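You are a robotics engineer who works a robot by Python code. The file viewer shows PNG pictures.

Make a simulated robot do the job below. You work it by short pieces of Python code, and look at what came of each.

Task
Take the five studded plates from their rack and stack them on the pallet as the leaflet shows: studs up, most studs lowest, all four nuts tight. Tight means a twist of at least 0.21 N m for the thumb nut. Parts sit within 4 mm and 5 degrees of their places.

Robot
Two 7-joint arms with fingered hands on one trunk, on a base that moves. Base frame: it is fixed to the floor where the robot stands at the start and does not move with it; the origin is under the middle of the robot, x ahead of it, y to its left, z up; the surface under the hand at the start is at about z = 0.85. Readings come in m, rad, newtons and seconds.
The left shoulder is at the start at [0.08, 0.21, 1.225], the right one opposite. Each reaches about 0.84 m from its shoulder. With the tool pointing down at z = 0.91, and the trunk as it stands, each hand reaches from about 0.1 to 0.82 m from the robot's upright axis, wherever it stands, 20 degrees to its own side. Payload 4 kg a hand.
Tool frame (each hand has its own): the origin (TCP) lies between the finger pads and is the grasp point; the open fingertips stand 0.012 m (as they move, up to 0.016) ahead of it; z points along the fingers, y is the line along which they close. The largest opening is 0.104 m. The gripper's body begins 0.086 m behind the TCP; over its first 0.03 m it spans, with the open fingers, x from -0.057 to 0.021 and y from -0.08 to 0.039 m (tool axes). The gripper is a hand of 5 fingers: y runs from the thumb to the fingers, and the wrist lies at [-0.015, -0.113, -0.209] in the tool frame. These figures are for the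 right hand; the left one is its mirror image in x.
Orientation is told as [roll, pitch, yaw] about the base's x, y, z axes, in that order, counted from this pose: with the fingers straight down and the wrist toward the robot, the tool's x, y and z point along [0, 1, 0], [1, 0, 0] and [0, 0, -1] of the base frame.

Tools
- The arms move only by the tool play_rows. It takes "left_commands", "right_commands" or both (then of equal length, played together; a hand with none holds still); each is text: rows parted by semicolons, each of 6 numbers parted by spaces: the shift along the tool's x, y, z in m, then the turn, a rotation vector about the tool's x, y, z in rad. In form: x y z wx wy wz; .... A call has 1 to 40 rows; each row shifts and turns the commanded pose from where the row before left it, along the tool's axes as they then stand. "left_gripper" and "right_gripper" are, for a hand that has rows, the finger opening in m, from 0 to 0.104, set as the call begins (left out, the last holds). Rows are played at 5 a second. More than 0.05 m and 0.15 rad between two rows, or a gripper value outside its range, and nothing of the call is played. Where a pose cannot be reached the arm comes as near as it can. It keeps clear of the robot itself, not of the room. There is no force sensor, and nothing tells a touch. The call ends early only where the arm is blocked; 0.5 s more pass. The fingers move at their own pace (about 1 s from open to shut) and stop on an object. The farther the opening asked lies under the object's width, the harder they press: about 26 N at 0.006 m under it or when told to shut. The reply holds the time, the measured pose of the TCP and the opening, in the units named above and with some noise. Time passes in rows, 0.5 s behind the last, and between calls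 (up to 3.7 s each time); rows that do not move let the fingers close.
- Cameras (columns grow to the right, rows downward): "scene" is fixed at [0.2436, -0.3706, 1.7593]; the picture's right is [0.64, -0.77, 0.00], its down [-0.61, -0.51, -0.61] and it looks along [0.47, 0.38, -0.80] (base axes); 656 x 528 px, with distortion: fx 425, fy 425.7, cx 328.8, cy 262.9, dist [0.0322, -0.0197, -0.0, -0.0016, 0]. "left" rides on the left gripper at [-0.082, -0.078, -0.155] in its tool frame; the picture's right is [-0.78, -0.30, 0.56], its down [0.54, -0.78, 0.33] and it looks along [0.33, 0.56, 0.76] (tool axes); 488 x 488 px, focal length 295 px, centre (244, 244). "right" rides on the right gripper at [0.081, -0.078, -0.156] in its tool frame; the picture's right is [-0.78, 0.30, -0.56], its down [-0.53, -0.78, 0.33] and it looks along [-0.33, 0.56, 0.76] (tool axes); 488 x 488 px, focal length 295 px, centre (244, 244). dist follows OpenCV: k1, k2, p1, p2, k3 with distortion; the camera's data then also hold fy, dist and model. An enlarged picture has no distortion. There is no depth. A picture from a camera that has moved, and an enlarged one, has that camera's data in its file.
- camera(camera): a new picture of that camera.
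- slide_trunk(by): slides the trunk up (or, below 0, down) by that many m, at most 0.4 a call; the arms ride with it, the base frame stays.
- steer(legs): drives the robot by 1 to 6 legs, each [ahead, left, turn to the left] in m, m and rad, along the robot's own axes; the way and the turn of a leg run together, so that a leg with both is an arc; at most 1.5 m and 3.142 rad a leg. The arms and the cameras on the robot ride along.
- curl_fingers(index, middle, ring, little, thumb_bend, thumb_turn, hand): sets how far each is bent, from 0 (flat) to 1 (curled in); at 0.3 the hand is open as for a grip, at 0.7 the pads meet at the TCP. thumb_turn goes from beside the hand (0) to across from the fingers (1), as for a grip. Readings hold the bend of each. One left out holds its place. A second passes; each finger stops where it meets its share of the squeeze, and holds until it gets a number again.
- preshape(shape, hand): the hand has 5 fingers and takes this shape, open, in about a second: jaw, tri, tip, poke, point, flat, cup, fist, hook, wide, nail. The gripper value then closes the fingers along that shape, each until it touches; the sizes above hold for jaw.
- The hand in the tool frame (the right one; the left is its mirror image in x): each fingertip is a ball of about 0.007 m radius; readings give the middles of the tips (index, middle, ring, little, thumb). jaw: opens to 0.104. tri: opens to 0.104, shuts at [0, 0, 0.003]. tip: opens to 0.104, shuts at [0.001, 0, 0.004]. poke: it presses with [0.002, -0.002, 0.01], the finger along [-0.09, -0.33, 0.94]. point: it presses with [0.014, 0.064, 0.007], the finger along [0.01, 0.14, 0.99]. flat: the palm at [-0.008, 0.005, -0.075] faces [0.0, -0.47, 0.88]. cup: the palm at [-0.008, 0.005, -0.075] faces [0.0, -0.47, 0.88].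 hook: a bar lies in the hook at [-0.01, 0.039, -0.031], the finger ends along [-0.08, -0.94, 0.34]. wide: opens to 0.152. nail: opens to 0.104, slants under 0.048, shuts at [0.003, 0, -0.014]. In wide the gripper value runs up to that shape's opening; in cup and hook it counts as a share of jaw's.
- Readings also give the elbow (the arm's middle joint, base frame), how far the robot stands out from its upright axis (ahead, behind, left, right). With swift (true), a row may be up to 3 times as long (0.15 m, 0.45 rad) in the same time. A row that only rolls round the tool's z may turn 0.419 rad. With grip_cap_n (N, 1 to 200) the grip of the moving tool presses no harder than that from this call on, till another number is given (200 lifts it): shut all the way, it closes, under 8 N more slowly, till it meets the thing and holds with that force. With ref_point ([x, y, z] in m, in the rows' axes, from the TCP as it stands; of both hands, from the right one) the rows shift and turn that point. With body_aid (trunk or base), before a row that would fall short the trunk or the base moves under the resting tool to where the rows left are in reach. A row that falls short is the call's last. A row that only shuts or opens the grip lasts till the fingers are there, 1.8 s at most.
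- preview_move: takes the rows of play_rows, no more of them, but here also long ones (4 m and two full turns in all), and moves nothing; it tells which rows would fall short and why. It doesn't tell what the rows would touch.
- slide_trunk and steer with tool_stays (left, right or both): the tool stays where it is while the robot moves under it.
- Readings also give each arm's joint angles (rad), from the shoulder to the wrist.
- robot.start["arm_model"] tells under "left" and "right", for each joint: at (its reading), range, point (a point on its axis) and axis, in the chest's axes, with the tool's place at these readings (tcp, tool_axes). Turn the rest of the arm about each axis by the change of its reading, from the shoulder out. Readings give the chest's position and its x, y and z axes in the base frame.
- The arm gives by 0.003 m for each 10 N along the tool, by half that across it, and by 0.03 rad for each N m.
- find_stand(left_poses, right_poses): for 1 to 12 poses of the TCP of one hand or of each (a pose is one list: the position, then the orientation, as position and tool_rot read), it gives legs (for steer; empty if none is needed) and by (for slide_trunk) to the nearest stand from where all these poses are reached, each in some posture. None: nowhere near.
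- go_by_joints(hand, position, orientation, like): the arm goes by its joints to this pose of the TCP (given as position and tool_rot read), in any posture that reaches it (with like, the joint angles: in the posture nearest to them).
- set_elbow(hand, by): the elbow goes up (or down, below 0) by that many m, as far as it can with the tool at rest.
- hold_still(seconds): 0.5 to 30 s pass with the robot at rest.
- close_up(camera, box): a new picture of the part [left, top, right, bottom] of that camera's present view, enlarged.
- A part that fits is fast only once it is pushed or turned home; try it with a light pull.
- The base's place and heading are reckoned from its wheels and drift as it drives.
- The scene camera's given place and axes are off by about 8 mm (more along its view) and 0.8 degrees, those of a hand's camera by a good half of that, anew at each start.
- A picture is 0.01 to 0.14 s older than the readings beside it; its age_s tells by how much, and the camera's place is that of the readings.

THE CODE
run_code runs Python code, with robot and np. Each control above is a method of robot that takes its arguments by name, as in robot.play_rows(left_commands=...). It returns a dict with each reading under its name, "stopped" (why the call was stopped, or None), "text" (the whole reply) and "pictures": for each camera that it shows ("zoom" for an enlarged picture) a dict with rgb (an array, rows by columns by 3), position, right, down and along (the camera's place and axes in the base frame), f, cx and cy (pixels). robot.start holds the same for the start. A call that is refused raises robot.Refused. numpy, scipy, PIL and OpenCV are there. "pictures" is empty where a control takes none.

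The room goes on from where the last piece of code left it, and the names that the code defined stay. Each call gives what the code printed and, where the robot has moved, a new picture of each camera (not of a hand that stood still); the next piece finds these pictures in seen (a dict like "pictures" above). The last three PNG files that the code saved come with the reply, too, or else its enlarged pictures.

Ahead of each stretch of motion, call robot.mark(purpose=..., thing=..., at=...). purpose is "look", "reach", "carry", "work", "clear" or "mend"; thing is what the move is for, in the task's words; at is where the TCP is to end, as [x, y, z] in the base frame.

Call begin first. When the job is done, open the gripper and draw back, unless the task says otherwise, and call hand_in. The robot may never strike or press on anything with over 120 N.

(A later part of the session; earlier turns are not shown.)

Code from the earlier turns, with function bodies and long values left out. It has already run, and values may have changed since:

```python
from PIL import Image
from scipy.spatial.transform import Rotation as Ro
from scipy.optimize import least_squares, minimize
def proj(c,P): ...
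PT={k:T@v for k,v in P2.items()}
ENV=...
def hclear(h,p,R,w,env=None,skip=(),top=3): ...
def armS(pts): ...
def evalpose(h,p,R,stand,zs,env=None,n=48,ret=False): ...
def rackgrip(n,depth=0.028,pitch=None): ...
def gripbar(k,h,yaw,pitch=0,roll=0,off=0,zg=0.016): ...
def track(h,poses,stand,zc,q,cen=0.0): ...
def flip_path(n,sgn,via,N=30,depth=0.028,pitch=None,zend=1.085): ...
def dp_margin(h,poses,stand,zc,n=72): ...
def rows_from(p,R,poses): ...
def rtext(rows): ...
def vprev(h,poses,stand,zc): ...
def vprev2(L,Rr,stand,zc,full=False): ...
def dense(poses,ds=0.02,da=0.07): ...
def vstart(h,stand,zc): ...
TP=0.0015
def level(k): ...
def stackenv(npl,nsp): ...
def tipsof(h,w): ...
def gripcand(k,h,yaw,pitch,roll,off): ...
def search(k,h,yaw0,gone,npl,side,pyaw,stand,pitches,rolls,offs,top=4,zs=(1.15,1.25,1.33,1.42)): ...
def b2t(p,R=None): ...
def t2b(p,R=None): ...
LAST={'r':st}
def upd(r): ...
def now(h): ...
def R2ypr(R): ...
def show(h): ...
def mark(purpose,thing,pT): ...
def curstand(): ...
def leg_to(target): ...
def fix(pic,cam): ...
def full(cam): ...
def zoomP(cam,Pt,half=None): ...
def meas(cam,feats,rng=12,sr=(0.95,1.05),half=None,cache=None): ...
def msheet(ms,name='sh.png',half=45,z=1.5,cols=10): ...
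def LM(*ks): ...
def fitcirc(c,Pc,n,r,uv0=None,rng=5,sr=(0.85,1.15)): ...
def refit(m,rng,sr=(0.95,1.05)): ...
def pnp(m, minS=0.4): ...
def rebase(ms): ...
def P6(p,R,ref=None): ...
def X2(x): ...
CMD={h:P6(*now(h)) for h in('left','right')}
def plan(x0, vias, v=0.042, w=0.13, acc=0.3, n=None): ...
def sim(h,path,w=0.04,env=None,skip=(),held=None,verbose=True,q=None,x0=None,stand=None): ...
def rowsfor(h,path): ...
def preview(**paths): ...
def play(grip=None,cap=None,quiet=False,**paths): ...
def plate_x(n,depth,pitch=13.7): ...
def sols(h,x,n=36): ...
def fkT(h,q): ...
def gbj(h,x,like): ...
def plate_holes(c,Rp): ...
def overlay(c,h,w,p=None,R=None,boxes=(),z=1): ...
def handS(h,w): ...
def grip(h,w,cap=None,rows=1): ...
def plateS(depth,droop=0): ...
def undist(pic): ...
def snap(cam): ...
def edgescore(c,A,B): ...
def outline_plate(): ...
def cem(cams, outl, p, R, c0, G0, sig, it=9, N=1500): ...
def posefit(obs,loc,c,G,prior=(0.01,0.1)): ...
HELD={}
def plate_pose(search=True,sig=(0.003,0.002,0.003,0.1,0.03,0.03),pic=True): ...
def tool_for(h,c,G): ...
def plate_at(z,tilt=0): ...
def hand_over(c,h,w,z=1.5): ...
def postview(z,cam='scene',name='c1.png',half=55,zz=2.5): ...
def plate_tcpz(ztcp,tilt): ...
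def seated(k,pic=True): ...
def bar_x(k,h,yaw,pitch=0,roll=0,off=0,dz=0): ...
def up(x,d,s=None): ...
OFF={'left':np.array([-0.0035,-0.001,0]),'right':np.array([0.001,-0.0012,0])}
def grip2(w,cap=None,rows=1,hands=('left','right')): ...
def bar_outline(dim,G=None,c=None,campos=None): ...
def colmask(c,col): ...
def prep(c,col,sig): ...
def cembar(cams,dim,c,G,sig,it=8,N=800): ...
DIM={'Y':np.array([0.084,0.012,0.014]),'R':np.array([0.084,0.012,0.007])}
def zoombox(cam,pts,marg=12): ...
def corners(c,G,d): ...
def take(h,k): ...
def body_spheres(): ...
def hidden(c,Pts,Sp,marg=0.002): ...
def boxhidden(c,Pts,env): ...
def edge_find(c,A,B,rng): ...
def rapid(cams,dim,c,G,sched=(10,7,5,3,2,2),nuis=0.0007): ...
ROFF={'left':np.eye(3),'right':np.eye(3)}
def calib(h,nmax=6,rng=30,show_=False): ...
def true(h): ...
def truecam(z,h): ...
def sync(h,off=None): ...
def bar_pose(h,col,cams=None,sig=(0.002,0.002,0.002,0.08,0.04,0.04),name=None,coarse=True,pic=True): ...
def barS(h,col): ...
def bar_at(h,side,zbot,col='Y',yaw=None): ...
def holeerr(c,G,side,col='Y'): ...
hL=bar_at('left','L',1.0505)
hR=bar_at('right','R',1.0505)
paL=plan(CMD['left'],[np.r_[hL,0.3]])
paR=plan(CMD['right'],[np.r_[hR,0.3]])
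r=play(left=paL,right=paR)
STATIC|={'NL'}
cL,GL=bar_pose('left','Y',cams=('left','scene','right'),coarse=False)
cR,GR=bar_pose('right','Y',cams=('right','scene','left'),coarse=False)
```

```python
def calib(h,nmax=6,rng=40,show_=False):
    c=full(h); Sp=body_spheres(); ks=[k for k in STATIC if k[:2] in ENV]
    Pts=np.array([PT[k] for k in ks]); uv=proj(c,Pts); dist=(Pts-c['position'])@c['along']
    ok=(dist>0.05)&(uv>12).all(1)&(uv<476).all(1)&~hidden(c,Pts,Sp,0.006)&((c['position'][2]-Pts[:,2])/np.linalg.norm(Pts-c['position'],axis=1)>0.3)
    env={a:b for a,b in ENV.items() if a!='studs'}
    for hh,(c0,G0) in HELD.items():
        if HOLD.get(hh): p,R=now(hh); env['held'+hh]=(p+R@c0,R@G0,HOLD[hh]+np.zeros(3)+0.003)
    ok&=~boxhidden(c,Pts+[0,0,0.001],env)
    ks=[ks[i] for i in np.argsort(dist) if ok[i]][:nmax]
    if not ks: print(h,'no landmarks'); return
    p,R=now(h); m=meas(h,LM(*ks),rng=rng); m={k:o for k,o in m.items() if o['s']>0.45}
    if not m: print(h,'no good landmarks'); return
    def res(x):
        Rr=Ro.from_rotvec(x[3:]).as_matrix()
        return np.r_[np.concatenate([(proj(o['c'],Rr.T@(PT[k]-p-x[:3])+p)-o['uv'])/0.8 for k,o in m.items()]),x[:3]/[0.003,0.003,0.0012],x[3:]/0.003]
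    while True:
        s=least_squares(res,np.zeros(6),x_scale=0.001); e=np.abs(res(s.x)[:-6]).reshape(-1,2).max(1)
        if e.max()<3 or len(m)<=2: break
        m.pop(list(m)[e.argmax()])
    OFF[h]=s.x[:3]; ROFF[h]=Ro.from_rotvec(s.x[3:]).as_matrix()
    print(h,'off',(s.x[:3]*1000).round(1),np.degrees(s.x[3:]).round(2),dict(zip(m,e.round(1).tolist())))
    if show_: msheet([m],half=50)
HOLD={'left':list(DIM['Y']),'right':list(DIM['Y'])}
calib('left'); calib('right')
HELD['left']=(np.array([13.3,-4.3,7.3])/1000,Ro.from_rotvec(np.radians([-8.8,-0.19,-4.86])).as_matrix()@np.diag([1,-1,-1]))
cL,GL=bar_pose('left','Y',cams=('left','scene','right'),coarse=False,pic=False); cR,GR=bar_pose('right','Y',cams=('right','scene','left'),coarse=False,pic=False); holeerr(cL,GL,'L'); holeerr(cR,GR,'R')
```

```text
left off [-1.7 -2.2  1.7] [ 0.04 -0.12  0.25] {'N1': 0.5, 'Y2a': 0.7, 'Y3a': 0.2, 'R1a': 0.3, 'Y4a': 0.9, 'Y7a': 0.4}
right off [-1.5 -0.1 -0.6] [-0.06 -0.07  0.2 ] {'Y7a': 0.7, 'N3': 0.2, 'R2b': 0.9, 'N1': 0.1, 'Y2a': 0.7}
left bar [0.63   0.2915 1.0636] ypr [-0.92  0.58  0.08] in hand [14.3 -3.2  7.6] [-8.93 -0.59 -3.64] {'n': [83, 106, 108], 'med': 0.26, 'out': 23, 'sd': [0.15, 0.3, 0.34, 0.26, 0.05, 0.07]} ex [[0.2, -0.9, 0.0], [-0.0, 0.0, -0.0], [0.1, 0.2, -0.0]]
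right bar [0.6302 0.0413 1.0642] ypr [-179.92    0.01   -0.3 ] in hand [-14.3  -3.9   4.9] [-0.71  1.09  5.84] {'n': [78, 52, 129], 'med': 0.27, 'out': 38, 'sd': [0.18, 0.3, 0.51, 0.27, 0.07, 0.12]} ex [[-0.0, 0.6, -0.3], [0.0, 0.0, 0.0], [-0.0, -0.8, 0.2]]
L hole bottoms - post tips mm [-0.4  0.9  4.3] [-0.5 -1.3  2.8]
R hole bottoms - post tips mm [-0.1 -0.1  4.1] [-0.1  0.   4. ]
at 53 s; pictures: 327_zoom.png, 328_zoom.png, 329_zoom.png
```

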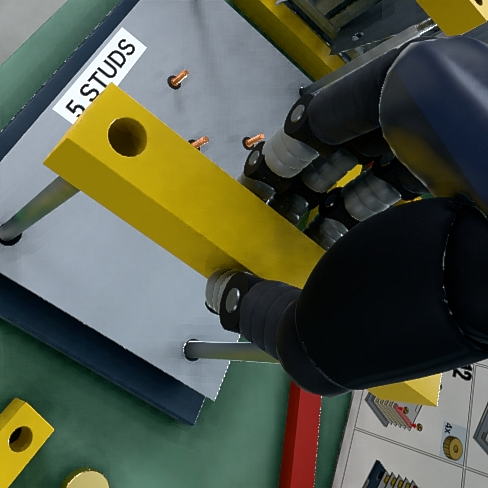

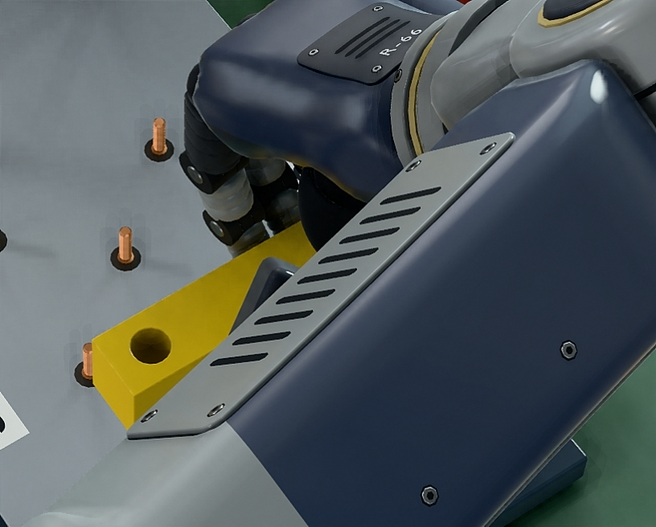

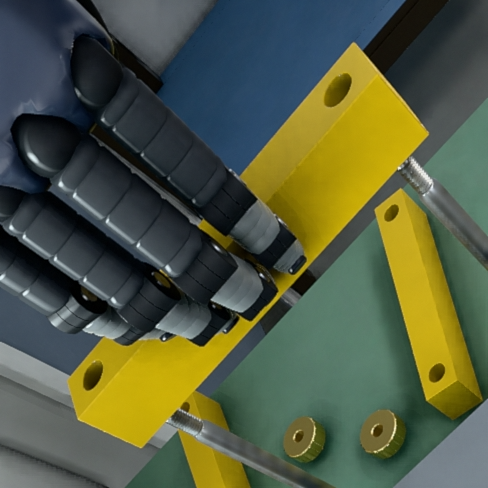

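```python
def tiny(): Image.fromarray(np.zeros((8,8,3),np.uint8)).save('none.png')
sync('left'); sync('right')
paL=plan(CMD['left'],[np.r_[bar_at('left','L',1.047),0.12],np.r_[bar_at('left','L',1.012),0.2]]); paR=plan(CMD['right'],[np.r_[bar_at('right','R',1.047),0.12],np.r_[bar_at('right','R',1.012),0.2]])
mark('carry','yellow spacers',paL[-1]); r=play(left=paL,right=paR)
cL,GL=bar_pose('left','Y',cams=('left','scene'),coarse=False,pic=False); cR,GR=bar_pose('right','Y',cams=('right','scene','left'),coarse=False,pic=False); holeerr(cL,GL,'L'); holeerr(cR,GR,'R'); tiny()
```

```text
["left joints allow a turn about the tool's z of: [0.175, -4.712]", "right joints allow a turn about the tool's z of: [3.316, -1.571]"]
left t 55.1 [0.6175 0.2908 1.0316] [-93.84   8.82   0.17] w 0.0157 q [-1.72, -0.66, 1.51, 1.86, 1.03, -1.41, -0.81] elbow [0.45 0.59 1.18]
   err mm [ 1.7  2.5 -1.3] deg [-0.11  0.14 -0.17]
right t 55.1 [0.6176 0.0438 1.0303] [95.5   0.69 -1.32] w 0.0136 q [0.34, 1.03, -1.35, 1.03, 1.64, -1.4, -1.55] elbow [ 0.34 -0.14  1.26]
   err mm [ 2.  -0.1 -0.3] deg [ 0.1  -0.26 -0.35]
left bar [0.631  0.2916 1.0262] ypr [-0.52  0.16 -1.31] in hand [15.  -2.8  7.7] [-10.17  -0.65  -3.04] {'n': [73, 90], 'med': 0.27, 'out': 18, 'sd': [0.18, 0.37, 0.44, 0.35, 0.11, 0.07]} ex [[-0.4, -0.4, -0.1], [0.0, 0.0, 0.0]]
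right bar [0.6311 0.0408 1.0269] ypr [-178.76    0.18    1.48] in hand [-14.5  -4.4   3.2] [0.8  1.29 4.44] {'n': [63, 31, 105], 'med': 0.33, 'out': 25, 'sd': [0.2, 0.3, 0.53, 0.39, 0.08, 0.11]} ex [[-0.3, 0.3, -0.2], [0.0, 0.0, 0.0], [-0.4, -0.3, -0.0]]
L hole bottoms - post tips mm [  0.7   0.2 -33.7] [  0.6  -1.1 -34.2]
R hole bottoms - post tips mm [  0.8  -2.5 -33.4] [  0.7   0.5 -33. ]
at 55 s; pictures: scene, right, left, none.png
```

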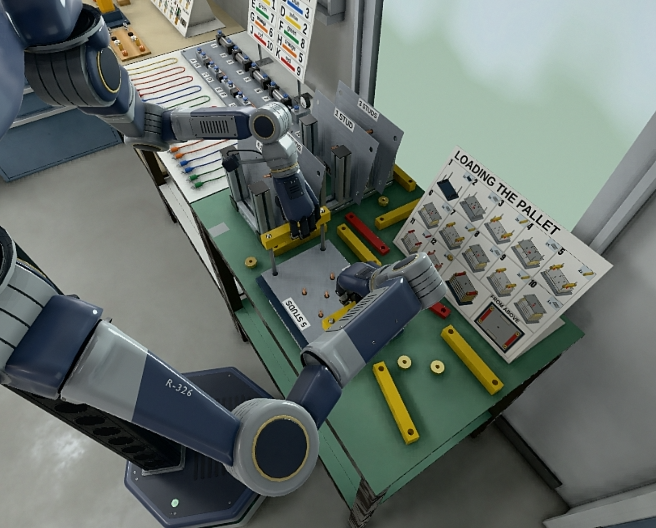

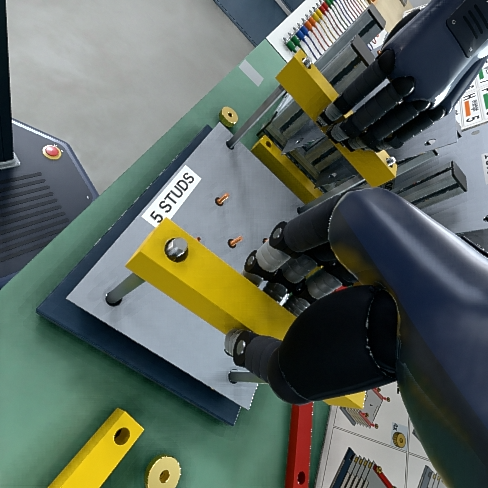

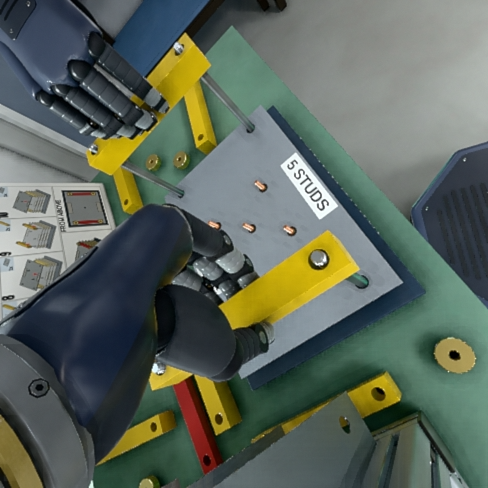

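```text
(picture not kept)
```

```python
zs=level(0)+TP
dL=up(CMD['left'],-(cL[2]-0.014-zs-0.0008)); dR=up(CMD['right'],-(cR[2]-0.014-zs-0.0008)); dL[0]-=0.0005; dR[0]-=0.0005
print(hclear('left',*X2(dL),0.042,skip=('blkL',)),hclear('right',*X2(dR),0.042,skip=('blkR',)))
paL=plan(CMD['left'],[up(dL,0.012,0.45),np.r_[dL,0.15]]); paR=plan(CMD['right'],[up(dR,0.012,0.45),np.r_[dR,0.15]])
if preview(left=paL,right=paR):
    mark('carry','yellow spacers',dL); r=play(left=paL,right=paR)
    cL,GL=bar_pose('left','Y',cams=('left','scene'),coarse=False); cR,GR=bar_pose('right','Y',cams=('right','left'),coarse=False); print(cL[2]-0.014-zs,cR[2]-0.014-zs)
```

```text
[(0.0058, 'pl0', 'middle'), (0.0147, 'P4', 'wrist'), (0.0249, 'studs', 'middle')] [(0.0068, 'pl0', 'middle'), (0.0247, 'postNR', 'palm'), (0.0264, 'postFR', 'palm')]
preview: every row is in reach
["left joints allow a turn about the tool's z of: [0.175, -4.363]", "right joints allow a turn about the tool's z of: [4.189, -0.524]"]
left t 57.4 [0.6183 0.2901 0.9197] [-93.86   8.82   0.28] w 0.0161 q [-1.63, -0.54, 1.31, 1.58, 0.94, -1.15, -1.03] elbow [0.42 0.57 1.17]
   err mm [ 3.   1.8 -0.7] deg [-0.12  0.03 -0.19]
right t 57.4 [0.6163 0.0445 0.9176] [95.62  0.63 -1.38] w 0.0136 q [0.18, 0.9, -1.33, 0.67, 1.63, -1.26, -1.84] elbow [ 0.36 -0.1   1.23]
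   err mm [1.2 0.5 0.3] deg [ 0.16 -0.31 -0.23]
left bar [0.6305 0.2907 0.9137] ypr [0.07 0.33 0.09] in hand [13.6 -2.5  8.3] [-8.77 -1.02 -3.62] {'n': [65, 85], 'med': 0.26, 'out': 12, 'sd': [0.19, 0.38, 0.55, 0.3, 0.14, 0.07]} ex [[-1.1, -0.6, -0.3], [0.0, 0.0, 0.0]]
right bar [0.6299 0.0401 0.9133] ypr [-178.65    0.21    2.07] in hand [-14.4  -5.7   4.1] [1.44 1.33 4.43] {'n': [65, 103], 'med': 0.27, 'out': 8, 'sd': [0.5, 0.53, 0.57, 0.37, 0.09, 0.12]} ex [[0.2, 0.7, -0.2], [-0.2, -0.7, 0.2]]
0.0007965354365884192 0.00040419132384006407
at 57 s; pictures: scene, right, left, bleft.png, bright.png
```

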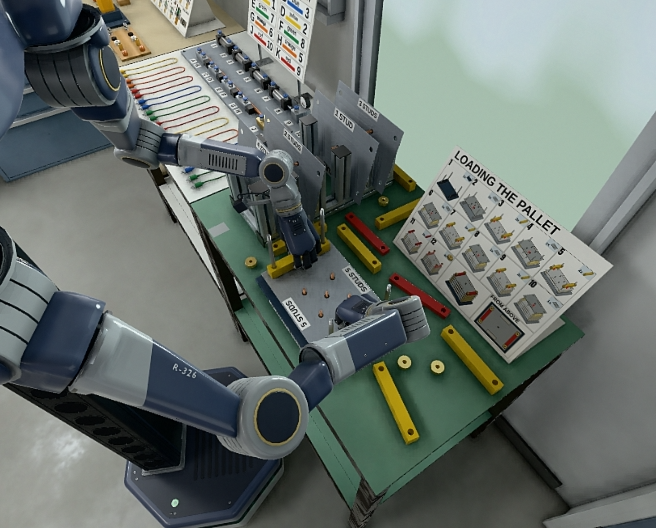

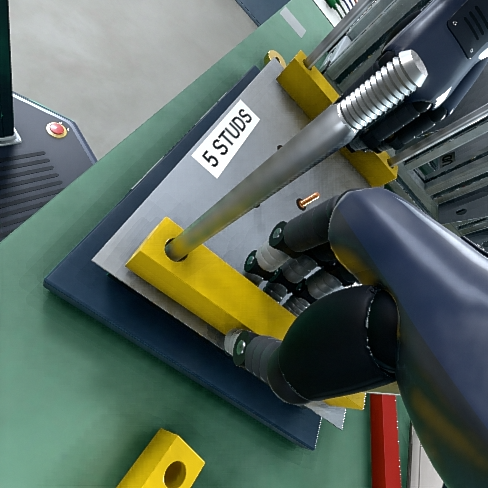

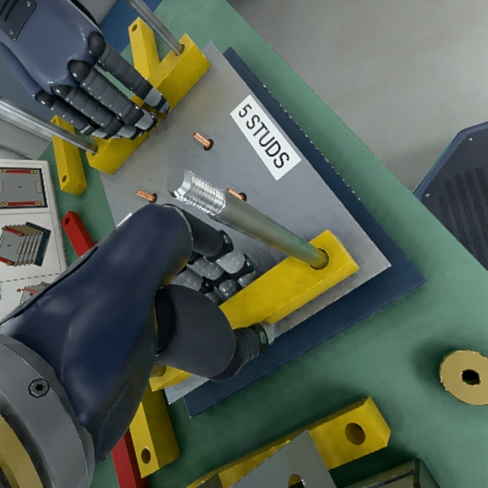

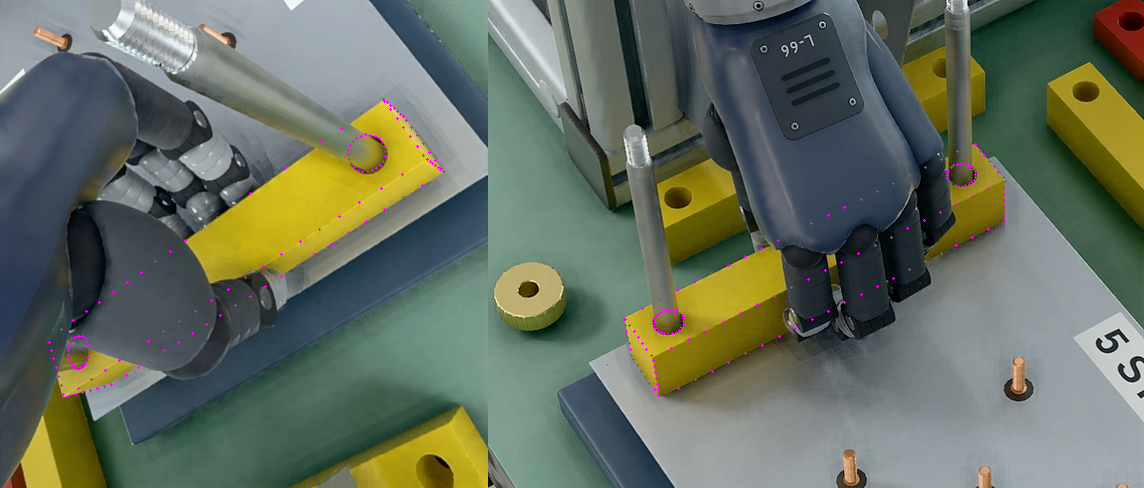

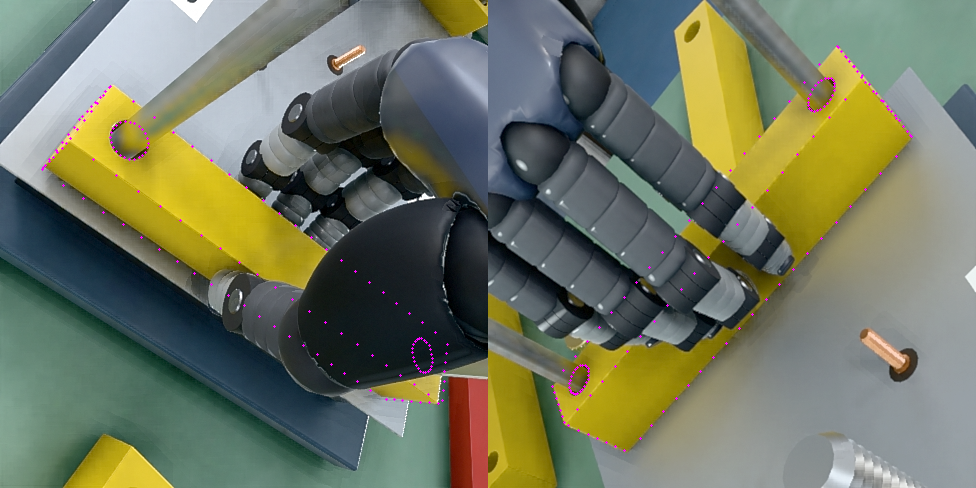

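```python
mark('clear','yellow spacers',up(CMD['left'],0.16))
r=grip2(0.040); HOLD={}
ENV.update(stackenv(1,1))
sync('left'); sync('right')
def flip_vias(x1,zend=1.085):
    return [[x1[0]*0.55+0.72*0.45,0.40,1.28,-45,18,0],[0.72,0.26,1.255,-105,42,0],[0.63,0.175,1.19,-155,80,0],[0.583,0.170,zend,-180,106.5,-2]]
def lift_vias(x0,ang=9):
    d=np.array([np.sin(np.radians(ang)),0,np.cos(np.radians(ang)),0,0,0]); return [np.r_[x0+d*0.03,0.4],np.r_[x0+d*0.225,0.8]]
x=CMD['left']; g=plate_x(4,0.052)
paL=plan(x,[up(x,0.03,0.5),up(x,0.15),[0.655,0.40,1.14,-50,12,0],plate_x(4,-0.055),np.r_[plate_x(4,-0.02),0.6]])
x=CMD['right']; WAIT=[0.52,-0.13,1.04,-10,0,0]
paR=plan(x,[up(x,0.03,0.5),[0.615,0.01,1.05,88,0,0],[0.57,-0.09,1.075,40,0,0],WAIT],n=len(paL))
sim('left',list(paL)+[g],0.04,skip=('sp0L','pl0','P4')); sim('right',paR,0.04,skip=('sp0R','pl0'))
lv=lift_vias(g); rest=plan(g,lv+flip_vias(lv[-1]),w=0.115)
preview(left=paL,right=paR)
preview(left=list(paL[1::2])+[paL[-1],g]+list(rest[2::3])+[rest[-1],[0.583,0.17,0.957,-180,99,-2]],right=list(paR[1::2])+[paR[-1]])
```

```text
left t 58.7 [0.6166 0.29   0.919 ] [-93.8    8.77   0.23] w 0.0379 q [-1.63, -0.54, 1.31, 1.58, 0.94, -1.15, -1.03] elbow [0.42 0.57 1.17]
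   tips [[-0.0059, 0.026, 0.0041], [0.0112, 0.0267, 0.0036], [0.0278, 0.0276, -0.0001], [0.0433, 0.0297, -0.0118], [0.0002, -0.0295, 0.0028]]
right t 58.7 [0.6163 0.0444 0.9173] [95.73  0.69 -1.15] w 0.0394 q [0.18, 0.9, -1.33, 0.66, 1.63, -1.26, -1.84] elbow [ 0.36 -0.1   1.23]
   tips [[0.0059, 0.0277, 0.0041], [-0.0114, 0.0272, 0.0045], [-0.0282, 0.0272, 0.0006], [-0.043, 0.0289, -0.0117], [0.0002, -0.0291, 0.0026]]
left 22 rows; ikerr 0.0002 margins [0.05, 0.36, 0.62, 0.5, 1.76, 0.27, 2.0] 
  q [-1.08, -0.47, 1.57, 1.93, 0.45, -1.48, 0.11] elbow [0.33 0.56 1.15] 
   [(0.0152, 'upL1', 'little', 22), (0.0194, 'P2', 'middle', 22), (0.0203, 'blkL', 'index', 1), (0.0267, 'postFL', 'palm', 1)]
right 21 rows; ikerr 0.0002 margins [0.46, 1.12, 0.97, 0.65, 1.23, 0.59, 1.18] 
  q [1.41, 0.59, -1.59, 1.83, 0.56, -1.14, 0.07] elbow [ 0.12 -0.11  1.17] 
   [(0.018, 'blkR', 'thumb', 1), (0.0242, 'postNR', 'palm', 1), (0.0268, 'postFR', 'palm', 3), (0.0323, 'studs', 'middle', 1)]
preview: every row is in reach
preview: left hand would fall short: row 17, 18, 19, 20, 21, 22, 23, 24, 25, 26, 27, 28 (row 17: joint 1, 2, 6 at its end (1 is at the shoulder); short by 0.039 m and 0.279 rad; another posture of the arm reaches the last pose; with body_aid the robot looks for a place
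at 59 s; pictures: scene, right, left
```

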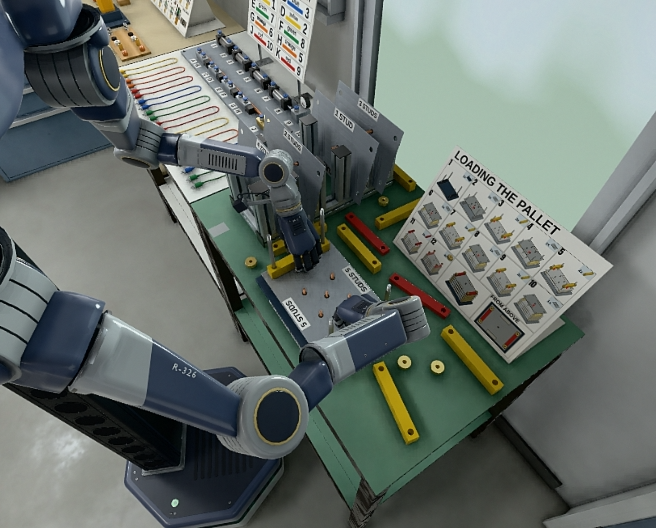

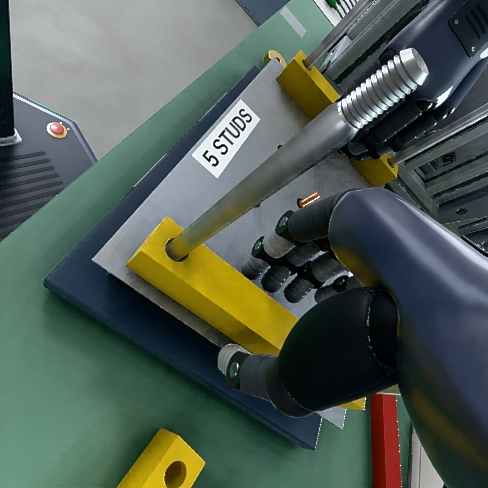

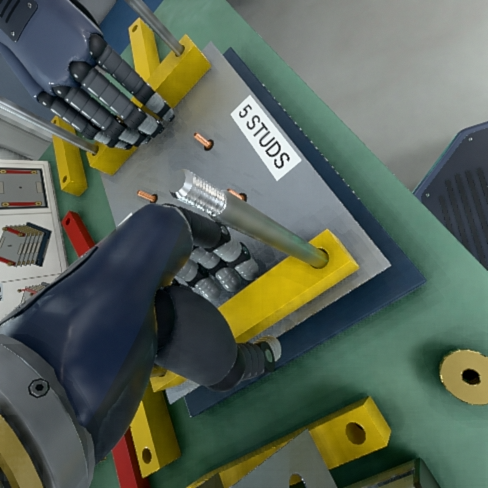

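```python
x=CMD['left']
for xa in(up(x,0.17),[0.62,0.30,1.14,-80,10,0],[0.63,0.34,1.16,-60,10,0]):
  qa=sim('left',plan(x,[up(x,0.1),xa]),verbose=False)
  for xb in(plate_x(4,-0.06),plate_x(4,-0.11)):
    Q,E=sols('left',xb,36)
    for q,e in list(zip(Q,E)):
        if q[1]>0 and q[2]<0 and q[5]<0 and 0.4<q[1]<1.3:
            F=[fkT('left',qa+(q-qa)*t) for t in np.linspace(0,1,21)]; ps=np.array([f[0] for f in F]); ln=np.linspace(ps[0],ps[-1],21)
            cl=min(hclear('left',f[0],f[1],0.04,top=1)[0] for f in F)
            print(np.round(xa[:4],2),round(xb[2],2),q.round(2),'dev',np.linalg.norm(ps-ln,axis=1).max().round(2),'zmin',ps[:,2].min().round(3),cl)
```

```text
[  0.61   0.29   1.09 -93.55] 1.14 [ 1.01  0.43 -0.29  1.98  0.25 -1.99 -0.13] dev 0.18 zmin 1.011 (-0.0132, 'postNL', 'middle')
[  0.61   0.29   1.09 -93.55] 1.14 [ 1.3   0.5  -0.65  1.98  0.4  -1.94  0.02] dev 0.2 zmin 1.015 (-0.0108, 'postNL', 'little')
[  0.61   0.29   1.09 -93.55] 1.14 [ 1.5   0.6  -0.91  1.98  0.55 -1.87  0.16] dev 0.22 zmin 1.02 (-0.0094, 'postNL', 'little')
[  0.61   0.29   1.09 -93.55] 1.14 [ 1.63  0.73 -1.11  1.98  0.67 -1.79  0.28] dev 0.24 zmin 1.025 (-0.0075, 'postNL', 'middle')
[  0.61   0.29   1.09 -93.55] 1.14 [ 1.7   0.86 -1.26  1.98  0.79 -1.69  0.39] dev 0.26 zmin 1.031 (-0.0009, 'postNL', 'middle')
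[  0.61   0.29   1.09 -93.55] 1.14 [ 1.75  1.   -1.38  1.98  0.89 -1.58  0.49] dev 0.29 zmin 1.035 (0.0071, 'postNL', 'ring')
[  0.61   0.29   1.09 -93.55] 1.14 [ 1.77  1.15 -1.49  1.98  0.98 -1.47  0.58] dev 0.32 zmin 1.039 (0.0131, 'postNL', 'index')
[  0.61   0.29   1.09 -93.55] 1.14 [ 1.78  1.29 -1.59  1.98  1.07 -1.34  0.65] dev 0.36 zmin 1.044 (0.0168, 'postNL', 'index')
[  0.61   0.29   1.09 -93.55] 1.19 [ 1.44  0.81 -0.87  1.95  0.72 -1.95  0.29] dev 0.24 zmin 1.03 (-0.0067, 'postNL', 'middle')
[  0.61   0.29   1.09 -93.55] 1.19 [ 1.55  0.93 -1.04  1.95  0.85 -1.84  0.4 ] dev 0.26 zmin 1.036 (0.0007, 'postNL', 'middle')
[  0.61   0.29   1.09 -93.55] 1.19 [ 1.63  1.06 -1.18  1.95  0.97 -1.73  0.49] dev 0.28 zmin 1.039 (0.008, 'postNL', 'ring')
[  0.61   0.29   1.09 -93.55] 1.19 [ 1.68  1.2  -1.3   1.95  1.07 -1.61  0.57] dev 0.31 zmin 1.043 (0.0139, 'postNL', 'index')
[  0.62   0.3    1.14 -80.  ] 1.14 [ 1.01  0.43 -0.29  1.98  0.25 -1.99 -0.13] dev 0.2 zmin 1.023 (-0.0096, 'postNL', 'middle')
[  0.62   0.3    1.14 -80.  ] 1.14 [ 1.3   0.5  -0.65  1.98  0.4  -1.94  0.02] dev 0.22 zmin 1.03 (-0.0106, 'postNL', 'ring')
[  0.62   0.3    1.14 -80.  ] 1.14 [ 1.5   0.6  -0.91  1.98  0.55 -1.87  0.16] dev 0.23 zmin 1.037 (-0.006, 'postNL', 'little')
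[  0.62   0.3    1.14 -80.  ] 1.14 [ 1.63  0.73 -1.11  1.98  0.67 -1.79  0.28] dev 0.24 zmin 1.044 (-0.0029, 'postNL', 'ring')
[  0.62   0.3    1.14 -80.  ] 1.14 [ 1.7   0.86 -1.26  1.98  0.79 -1.69  0.39] dev 0.26 zmin 1.051 (-0.0042, 'postNL', 'little')
[  0.62   0.3    1.14 -80.  ] 1.14 [ 1.75  1.   -1.38  1.98  0.89 -1.58  0.49] dev 0.29 zmin 1.057 (-0.0041, 'postNL', 'ring')
[  0.62   0.3    1.14 -80.  ] 1.14 [ 1.77  1.15 -1.49  1.98  0.98 -1.47  0.58] dev 0.32 zmin 1.064 (-0.0039, 'postNL', 'little')
[  0.62   0.3    1.14 -80.  ] 1.14 [ 1.78  1.29 -1.59  1.98  1.07 -1.34  0.65] dev 0.36 zmin 1.068 (0.0068, 'postNL', 'little')
[  0.62   0.3    1.14 -80.  ] 1.19 [ 1.44  0.81 -0.87  1.95  0.72 -1.95  0.29] dev 0.25 zmin 1.05 (-0.003, 'postNL', 'ring')
[  0.62   0.3    1.14 -80.  ] 1.19 [ 1.55  0.93 -1.04  1.95  0.85 -1.84  0.4 ] dev 0.26 zmin 1.056 (-0.0048, 'postNL', 'little')
[  0.62   0.3    1.14 -80.  ] 1.19 [ 1.63  1.06 -1.18  1.95  0.97 -1.73  0.49] dev 0.28 zmin 1.062 (-0.0026, 'postNL', 'ring')
[  0.62   0.3    1.14 -80.  ] 1.19 [ 1.68  1.2  -1.3   1.95  1.07 -1.61  0.57] dev 0.31 zmin 1.068 (-0.0007, 'postNL', 'little')
[  0.63   0.34   1.16 -60.  ] 1.14 [ 1.01  0.43 -0.29  1.98  0.25 -1.99 -0.13] dev 0.19 zmin 1.041 (-0.0067, 'P4', 'ring')
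[  0.63   0.34   1.16 -60.  ] 1.14 [ 1.3   0.5  -0.65  1.98  0.4  -1.94  0.02] dev 0.2 zmin 1.048 (-0.0094, 'postNL', 'middle')
[  0.63   0.34   1.16 -60.  ] 1.14 [ 1.5   0.6  -0.91  1.98  0.55 -1.87  0.16] dev 0.21 zmin 1.056 (-0.0065, 'postNL', 'ring')
[  0.63   0.34   1.16 -60.  ] 1.14 [ 1.63  0.73 -1.11  1.98  0.67 -1.79  0.28] dev 0.23 zmin 1.064 (-0.0026, 'postNL', 'little')
[  0.63   0.34   1.16 -60.  ] 1.14 [ 1.7   0.86 -1.26  1.98  0.79 -1.69  0.39] dev 0.25 zmin 1.072 (0.0035, 'postNL', 'ring')
[  0.63   0.34   1.16 -60.  ] 1.14 [ 1.75  1.   -1.38  1.98  0.89 -1.58  0.49] dev 0.27 zmin 1.078 (0.0056, 'postNL', 'little')
[  0.63   0.34   1.16 -60.  ] 1.14 [ 1.77  1.15 -1.49  1.98  0.98 -1.47  0.58] dev 0.31 zmin 1.084 (0.0105, 'postNL', 'little')
[  0.63   0.34   1.16 -60.  ] 1.14 [ 1.78  1.29 -1.59  1.98  1.07 -1.34  0.65] dev 0.35 zmin 1.089 (0.0168, 'postNL', 'ring')
[  0.63   0.34   1.16 -60.  ] 1.19 [ 1.44  0.81 -0.87  1.95  0.72 -1.95  0.29] dev 0.23 zmin 1.069 (0.001, 'postNL', 'little')
[  0.63   0.34   1.16 -60.  ] 1.19 [ 1.55  0.93 -1.04  1.95  0.85 -1.84  0.4 ] dev 0.25 zmin 1.077 (0.0069, 'postNL', 'little')
[  0.63   0.34   1.16 -60.  ] 1.19 [ 1.63  1.06 -1.18  1.95  0.97 -1.73  0.49] dev 0.27 zmin 1.082 (0.009, 'postNL', 'little')
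[  0.63   0.34   1.16 -60.  ] 1.19 [ 1.68  1.2  -1.3   1.95  1.07 -1.61  0.57] dev 0.29 zmin 1.088 (0.0135, 'postNL', 'little')
at 59 s; pictures: none, as the robot has not moved
```

```python
x=CMD['left']; tail=[plate_x(4,-0.055),g]+list(rest[3::4])+[rest[-1],[0.583,0.17,0.957,-180,99,-2]]
Rw=[up(CMD['right'],0.14),WAIT]
for nm,v in dict(a=[up(x,0.15),[0.72,0.30,1.11,-60,8,0],[0.76,0.42,1.14,-20,10,0]],
                 b=[up(x,0.15),[0.80,0.28,1.11,-50,5,0],[0.80,0.42,1.14,-15,10,0]],
                 c=[up(x,0.15),[0.66,0.22,1.08,-30,0,0],[0.70,0.36,1.14,0,5,0]],
                 d=[up(x,0.15),[0.62,0.25,1.08,0,-10,0],[0.68,0.40,1.14,0,0,0]],
                 e=[up(x,0.15),[0.72,0.33,1.14,-80,25,0],[0.78,0.50,1.15,-20,25,0]]).items():
    print(nm,end=' '); preview(left=v+tail,right=Rw)
tiny()
```

```text
a preview: left hand would fall short: row 2, 9, 10, 11, 12, 13, 14, 15, 16, 17 (row 2: joint 1 at its end (1 is at the shoulder); short by 0.044 m and 0.209 rad; another posture of the arm reaches the last pose; with body_aid the robot looks for a place from which the r
b preview: left hand would fall short: row 2, 3, 9, 10, 11, 12, 13, 14, 15, 16, 17 (row 2: joint 1 at its end (1 is at the shoulder); short by 0.144 m and 0.576 rad; another posture of the arm reaches the last pose; with body_aid the robot looks for a place from which th
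c preview: left hand would fall short: row 2, 3, 9, 10, 11, 12, 13, 14, 15, 16, 17 (row 2: joint 1 at its end (1 is at the shoulder); short by 0.018 m and 0.244 rad; another posture of the arm reaches the last pose; with body_aid the robot looks for a place from which th
d preview: every row is in reach
e preview: left hand would fall short: row 2, 3, 9, 10, 11, 12, 13, 14, 15, 16, 17 (row 2: joint 1 at its end (1 is at the shoulder); short by 0.111 m and 0.297 rad; another posture of the arm reaches the last pose; with body_aid the robot looks for a place from which th
at 59 s; pictures: scene, none.png
```

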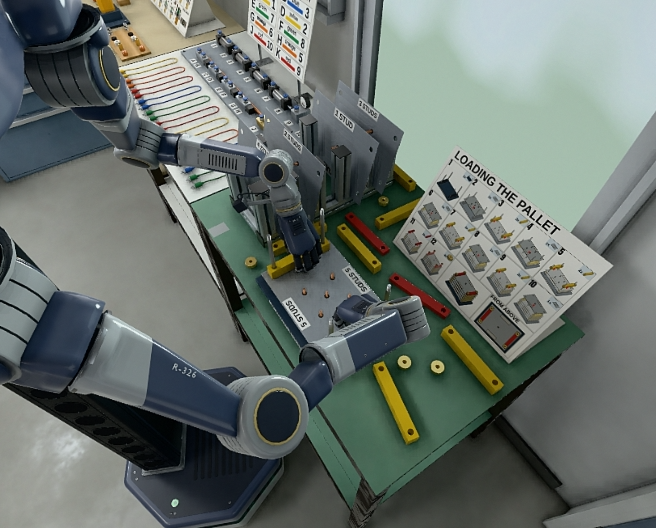

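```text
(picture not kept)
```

```python
x=CMD['left']
cands=[[up(x,0.03,0.5),up(x,0.135),[0.62,0.27,1.085,-45,0,0],[0.635,0.30,1.11,0,-8,0],[0.68,0.42,1.145,0,2,0],plate_x(4,-0.055),np.r_[plate_x(4,-0.02),0.6]],
       [up(x,0.03,0.5),up(x,0.135),[0.62,0.265,1.08,-50,0,0],[0.62,0.25,1.085,0,-10,0],[0.68,0.40,1.14,0,0,0],plate_x(4,-0.055),np.r_[plate_x(4,-0.02),0.6]]]
tail=[g]+list(rest[3::4])+[rest[-1],[0.583,0.17,0.957,-180,99,-2]]
for v in cands:
    paL=plan(x,v); print(len(paL))
    if preview(left=list(paL)+tail if len(paL)+len(tail)<=40 else list(paL[::-1][::2][::-1])+tail,right=list(paR[1::2])+[paR[-1]]): 
        sim('left',paL,0.04,skip=('sp0L','pl0'))
        if preview(left=paL,right=paR):
            mark('reach','4-stud plate',paL[-1]); r=play(left=paL,right=paR,grip={'left':0.036}); break
```

```text
26
preview: every row is in reach
left 26 rows; ikerr 0.0002 margins [0.09, 0.47, 0.97, 0.25, 1.82, 0.09, 2.0] 
  q [-0.16, 0.55, 1.16, 1.98, -0.29, -1.84, -0.72] elbow [0.47 0.33 1.16] 
   [(0.0174, 'P4', 'wrist', 1), (0.0204, 'blkL', 'index', 1), (0.0267, 'postFL', 'palm', 1), (0.0275, 'postNL', 'palm', 1)]
preview: every row is in reach
["left joints allow a turn about the tool's z of: [0.349, -3.665]", "right joints allow a turn about the tool's z of: [1.571, -3.316]"]
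left t 64.6 [0.6901 0.5117 1.1016] [-0.02 13.58  0.22] w 0.0371 q [-0.14, 0.57, 1.18, 1.97, -0.3, -1.83, -0.76] elbow [0.48 0.33 1.16]
   err mm [ 5.2  1.7 -1.8] deg [ 0.22 -0.12 -0.52]
right t 64.6 [ 0.5204 -0.1295  1.0408] [-10.4   -0.     0.17] w 0.0395 q [1.39, 0.62, -1.61, 1.84, 0.56, -1.13, 0.12] elbow [ 0.12 -0.11  1.17]
   err mm [0.4 0.5 0.8] deg [ 0.17 -0.03 -0.4 ]
at 65 s; pictures: scene, right, left
```

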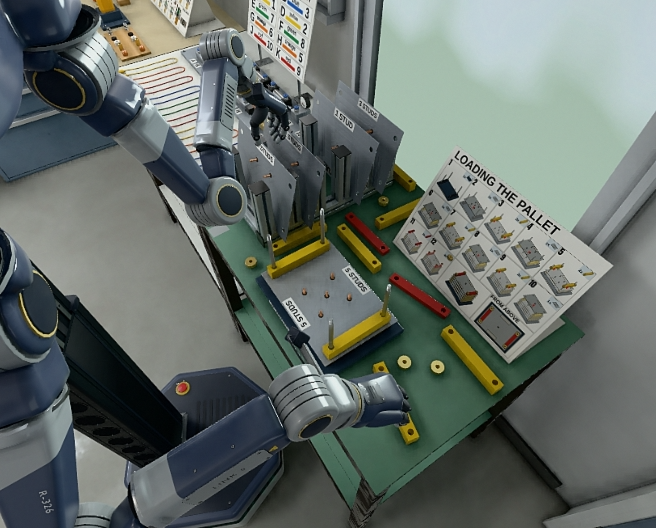

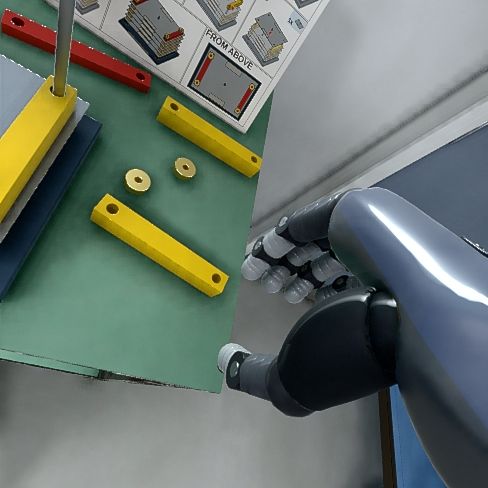

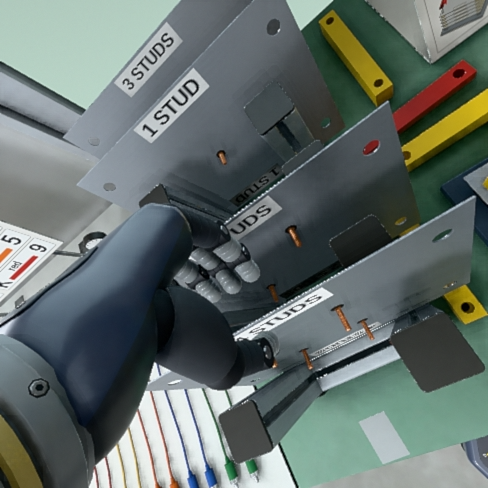

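```python
calib('left'); sync('left')
def flipsim(g,q=None,env=None,every=4):
    lv=lift_vias(g); pa=list(plan(CMD['left'],[g]))+list(plan(g,lv+flip_vias(lv[-1]),w=0.115))+[np.array([0.583,0.17,0.957,-180,99,-2])]
    sd,zc=curstand(); dn,idx=dense([X2(CMD['left'])]+[X2(x) for x in pa],0.012,0.05); tk=track('left',dn,sd,zc,LAST['r']['left_joint angles'] if q is None else q); Hs=plateS(0.052,10)
    for i in list(range(1,len(pa),every))+[len(pa)]:
        j=np.where(idx==i)[0][-1]; p,R=dn[j]; q_,e,pts=tk[j]; A=armS(pts); Hw=p+Hs[:,:3]@R.T
        d=(np.linalg.norm(Hw[:,None]-A[None,:,:3],axis=2)-A[None,:,3]).min()
        print(i,np.round(pa[i-1][:5],2).tolist(),q_.round(2).tolist(),round(e,3),pts[3].round(2),'plate-arm',round(d,3))
flipsim(g); tiny()
```

```text
left off [-3.5 -0.5  0.1] [-0.03  0.03  0.25] {'Y2a': 0.3, 'R1b': 0.1, 'Y3a': 0.3, 'Y4a': 0.8, 'Y4b': 0.3}
1 [0.69, 0.51, 1.1, 0.26, 13.61] [-0.18, 0.55, 1.21, 1.97, -0.29, -1.81, -0.74] 0.0 [0.47 0.33 1.16] plate-arm 0.125
5 [0.67, 0.51, 1.03, 0.5, 13.7] [-0.44, 0.33, 1.45, 1.93, -0.1, -1.63, -0.63] 0.0 [0.4  0.35 1.14] plate-arm 0.141
9 [0.68, 0.51, 1.11, 0.5, 13.7] [-0.17, 0.55, 1.19, 2.0, -0.3, -1.85, -0.74] 0.0 [0.47 0.33 1.16] plate-arm 0.12
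13 [0.7, 0.51, 1.24, 0.5, 13.7] [-0.07, 1.16, 1.06, 1.96, -0.9, -2.01, -1.05] 0.0 [0.59 0.28 1.29] plate-arm 0.071
17 [0.71, 0.46, 1.28, -20.52, 15.34] [-0.21, 1.42, 1.11, 1.87, -1.14, -2.01, -1.36] 0.0 [0.58 0.24 1.37] plate-arm 0.054
21 [0.71, 0.4, 1.28, -46.15, 18.18] [-0.38, 1.52, 1.18, 1.77, -1.25, -2.01, -1.62] 0.0 [0.55 0.2  1.4 ] plate-arm 0.061
25 [0.72, 0.34, 1.27, -70.86, 25.37] [-0.53, 1.52, 1.19, 1.61, -1.32, -2.01, -1.78] 0.0 [0.51 0.17 1.4 ] plate-arm 0.074
29 [0.72, 0.28, 1.26, -94.21, 36.28] [-0.67, 1.44, 1.13, 1.45, -1.36, -1.99, -1.91] 0.0 [0.47 0.16 1.37] plate-arm 0.089
33 [0.71, 0.24, 1.25, -116.64, 48.99] [-0.85, 1.31, 1.05, 1.4, -1.39, -1.93, -2.07] 0.0 [0.42 0.15 1.33] plate-arm 0.115
37 [0.67, 0.19, 1.22, -137.25, 64.46] [-1.17, 1.06, 0.97, 1.52, -1.4, -1.82, -2.16] 0.0 [0.33 0.17 1.26] plate-arm 0.133
41 [0.63, 0.17, 1.19, -156.61, 81.48] [-1.53, 0.68, 0.95, 1.68, -1.34, -1.69, -2.13] 0.0 [0.27 0.27 1.18] plate-arm 0.143
45 [0.59, 0.17, 1.12, -174.31, 99.85] [-1.87, 0.13, 0.86, 1.66, -1.2, -1.63, -1.76] 0.0 [0.33 0.42 1.12] plate-arm 0.138
49 [0.58, 0.17, 0.96, -180.0, 99.0] [-1.83, 0.04, 0.73, 1.19, -1.14, -1.4, -1.3] 0.0 [0.35 0.44 1.12] plate-arm 0.147
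at 65 s; pictures: none.png
```

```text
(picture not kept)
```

```python
pa=plan(CMD['left'],[np.r_[g,0.5]]); sim('left',pa,0.036)
mark('reach','4-stud plate',g); r=play(left=pa)
Q,E=sols('left',g,72)
for q,e in zip(Q,E):
    if q[5]<0 and q[1]>0 and q[1]<0.5: print(q.round(2),e.round(3))
r=upd(robot.set_elbow(hand='left',by=-0.06)); show('left'); print([l for l in r['text'].split('\n') if not l.startswith(('left_','right_'))])
tiny()
```

```text
left 5 rows; ikerr 0.0 margins [1.42, 1.48, 1.12, 0.6, 2.58, 0.2, 2.27] 
  q [-0.44, 0.33, 1.45, 1.93, -0.1, -1.63, -0.63] elbow [0.4  0.35 1.14] 
   [(0.0149, 'P4', 'thumb', 2), (0.0152, 'upL1', 'little', 5), (0.0188, 'P2', 'middle', 3), (0.0402, 'upR1', 'index', 5)]
["left joints allow a turn about the tool's z of: [0.698, -3.665]"]
left t 66.0 [0.6694 0.5099 1.0338] [ 0.42 13.98 -0.17] w 0.0371 q [-0.41, 0.35, 1.44, 1.92, -0.1, -1.64, -0.66] elbow [0.41 0.34 1.14]
   err mm [1.5 0.1 0.4] deg [-0.17  0.28 -0.08]
[-0.46  0.44  1.54  1.93 -0.18 -1.61 -0.74] [0.421 0.319 1.148]
[-0.45  0.37  1.48  1.93 -0.13 -1.62 -0.67] [0.409 0.336 1.139]
[-0.42  0.3   1.4   1.93 -0.07 -1.63 -0.6 ] [0.397 0.354 1.132]
[-0.36  0.23  1.29  1.93 -0.02 -1.63 -0.52] [0.387 0.373 1.126]
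[-0.22  0.16  1.11  1.93  0.04 -1.63 -0.45] [0.377 0.392 1.122]
[ 0.12  0.1   0.72  1.93  0.09 -1.63 -0.38] [0.368 0.413 1.12 ]
[ 0.91  0.08 -0.11  1.93  0.14 -1.62 -0.31] [0.359 0.434 1.119]
[ 1.59  0.11 -0.85  1.93  0.2  -1.61 -0.24] [0.352 0.455 1.12 ]
[ 1.86  0.17 -1.16  1.93  0.25 -1.59 -0.17] [0.346 0.476 1.123]
left t 67.0 [0.6698 0.5088 1.0336] [ 0.39 13.98 -0.06] w 0.0371 q [-0.12, 0.15, 1.01, 1.92, 0.05, -1.64, -0.45] elbow [0.38 0.4  1.12]
['time_s: 67.0', 'left hand out of reach, approached as far as the arm can: row 1', 'trunk travel left (down, up): [-0.795, 0.045]', 'robot x, y, heading: [0.2629, 0.1999, -0.717]', 'stands out: [0.532, 0.27, 0.493, 0.457]', 'chest position: [0.2638, 0.1974, 1.4201]', 'chest axes: [[0.7505, -0.6608, -0.0017], [0.6608, 0.7505, 0.0001], [0.0012, -0.0012, 1.0]]']
at 67 s; pictures: scene, left, none.png
```

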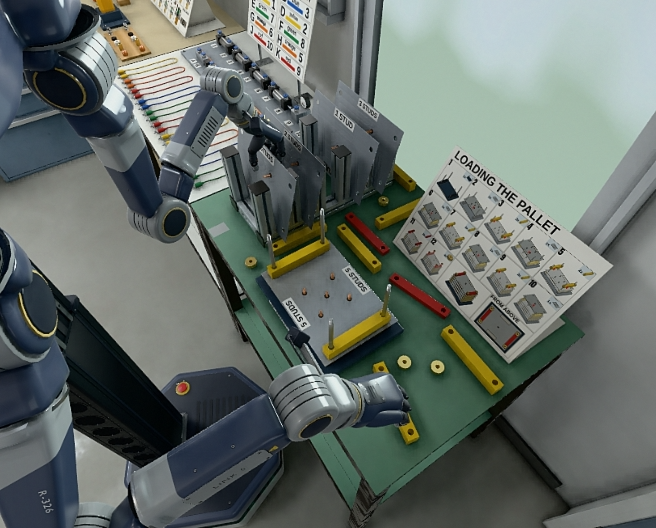

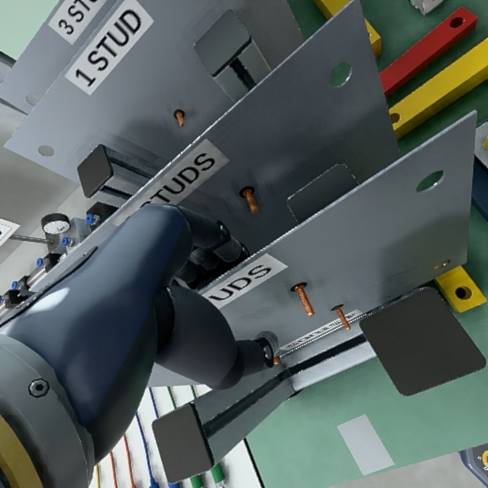

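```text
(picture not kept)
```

```python
flipsim(g,every=3)
lv=lift_vias(g); rest=plan(g,lv+flip_vias(lv[-1]),w=0.115)
preview(left=list(rest[::-1][::2][::-1])+[[0.583,0.17,1.02,-180,106,-2],[0.583,0.17,0.957,-180,99,-2],[0.583,0.17,0.957,-180,89,-2],[0.49,0.17,0.964,-180,89,0]]); tiny()
```

```text
1 [0.67, 0.51, 1.03, 0.5, 13.7] [-0.14, 0.13, 1.01, 1.93, 0.06, -1.63, -0.42] 0.0 [0.37 0.4  1.12] plate-arm 0.143
4 [0.67, 0.51, 1.08, 0.5, 13.7] [-0.06, 0.29, 0.98, 1.98, -0.06, -1.78, -0.51] 0.0 [0.42 0.38 1.13] plate-arm 0.132
7 [0.69, 0.51, 1.17, 0.5, 13.7] [-0.05, 0.79, 1.04, 2.01, -0.52, -2.01, -0.85] 0.0 [0.53 0.32 1.2 ] plate-arm 0.091
10 [0.7, 0.51, 1.26, -1.33, 13.83] [-0.07, 1.28, 1.05, 1.92, -1.02, -2.01, -1.11] 0.0 [0.6  0.28 1.33] plate-arm 0.067
13 [0.71, 0.46, 1.28, -20.52, 15.34] [-0.21, 1.42, 1.11, 1.87, -1.14, -2.01, -1.36] 0.0 [0.58 0.24 1.37] plate-arm 0.054
16 [0.71, 0.41, 1.28, -39.76, 17.29] [-0.34, 1.5, 1.16, 1.81, -1.23, -2.01, -1.56] 0.0 [0.56 0.21 1.39] plate-arm 0.057
19 [0.71, 0.37, 1.28, -58.69, 21.11] [-0.45, 1.54, 1.19, 1.7, -1.29, -2.01, -1.71] 0.0 [0.53 0.19 1.4 ] plate-arm 0.067
22 [0.72, 0.32, 1.27, -76.8, 27.86] [-0.56, 1.5, 1.18, 1.57, -1.33, -2.01, -1.81] 0.0 [0.5  0.17 1.39] plate-arm 0.076
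25 [0.72, 0.28, 1.26, -94.21, 36.28] [-0.67, 1.44, 1.13, 1.45, -1.36, -1.99, -1.91] 0.0 [0.47 0.16 1.37] plate-arm 0.089
28 [0.72, 0.25, 1.25, -111.19, 45.54] [-0.79, 1.35, 1.07, 1.39, -1.38, -1.95, -2.03] 0.0 [0.44 0.15 1.35] plate-arm 0.108
31 [0.69, 0.21, 1.24, -127.15, 56.44] [-1.0, 1.2, 1.01, 1.45, -1.4, -1.88, -2.13] 0.0 [0.38 0.16 1.3 ] plate-arm 0.125
34 [0.66, 0.19, 1.21, -142.17, 68.62] [-1.25, 0.98, 0.96, 1.56, -1.39, -1.79, -2.17] 0.0 [0.31 0.19 1.24] plate-arm 0.136
37 [0.63, 0.17, 1.19, -156.61, 81.48] [-1.52, 0.68, 0.95, 1.68, -1.34, -1.69, -2.12] 0.0 [0.27 0.27 1.18] plate-arm 0.143
40 [0.6, 0.17, 1.14, -170.13, 95.19] [-1.84, 0.28, 0.96, 1.69, -1.24, -1.61, -1.89] 0.0 [0.3  0.39 1.13] plate-arm 0.144
43 [0.58, 0.17, 1.09, -179.31, 105.68] [-1.87, -0.0, 0.71, 1.57, -1.19, -1.61, -1.59] 0.0 [0.36 0.45 1.12] plate-arm 0.134
45 [0.58, 0.17, 0.96, -180.0, 99.0] [-1.83, 0.04, 0.73, 1.19, -1.14, -1.4, -1.3] 0.0 [0.35 0.44 1.12] plate-arm 0.147
preview: every row is in reach
at 67 s; pictures: scene, none.png
```

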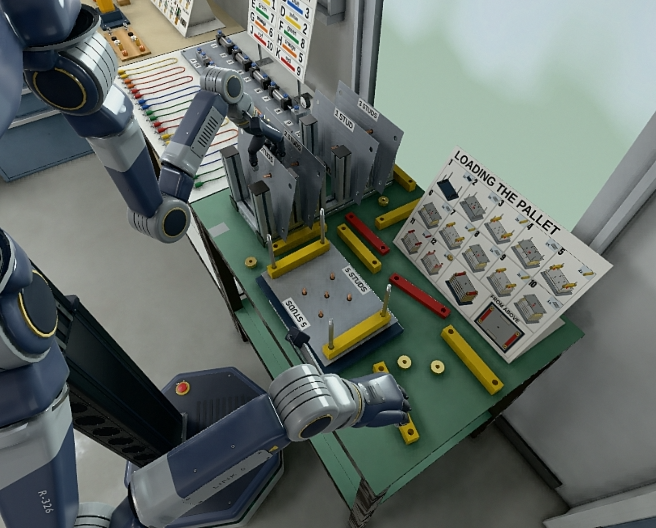

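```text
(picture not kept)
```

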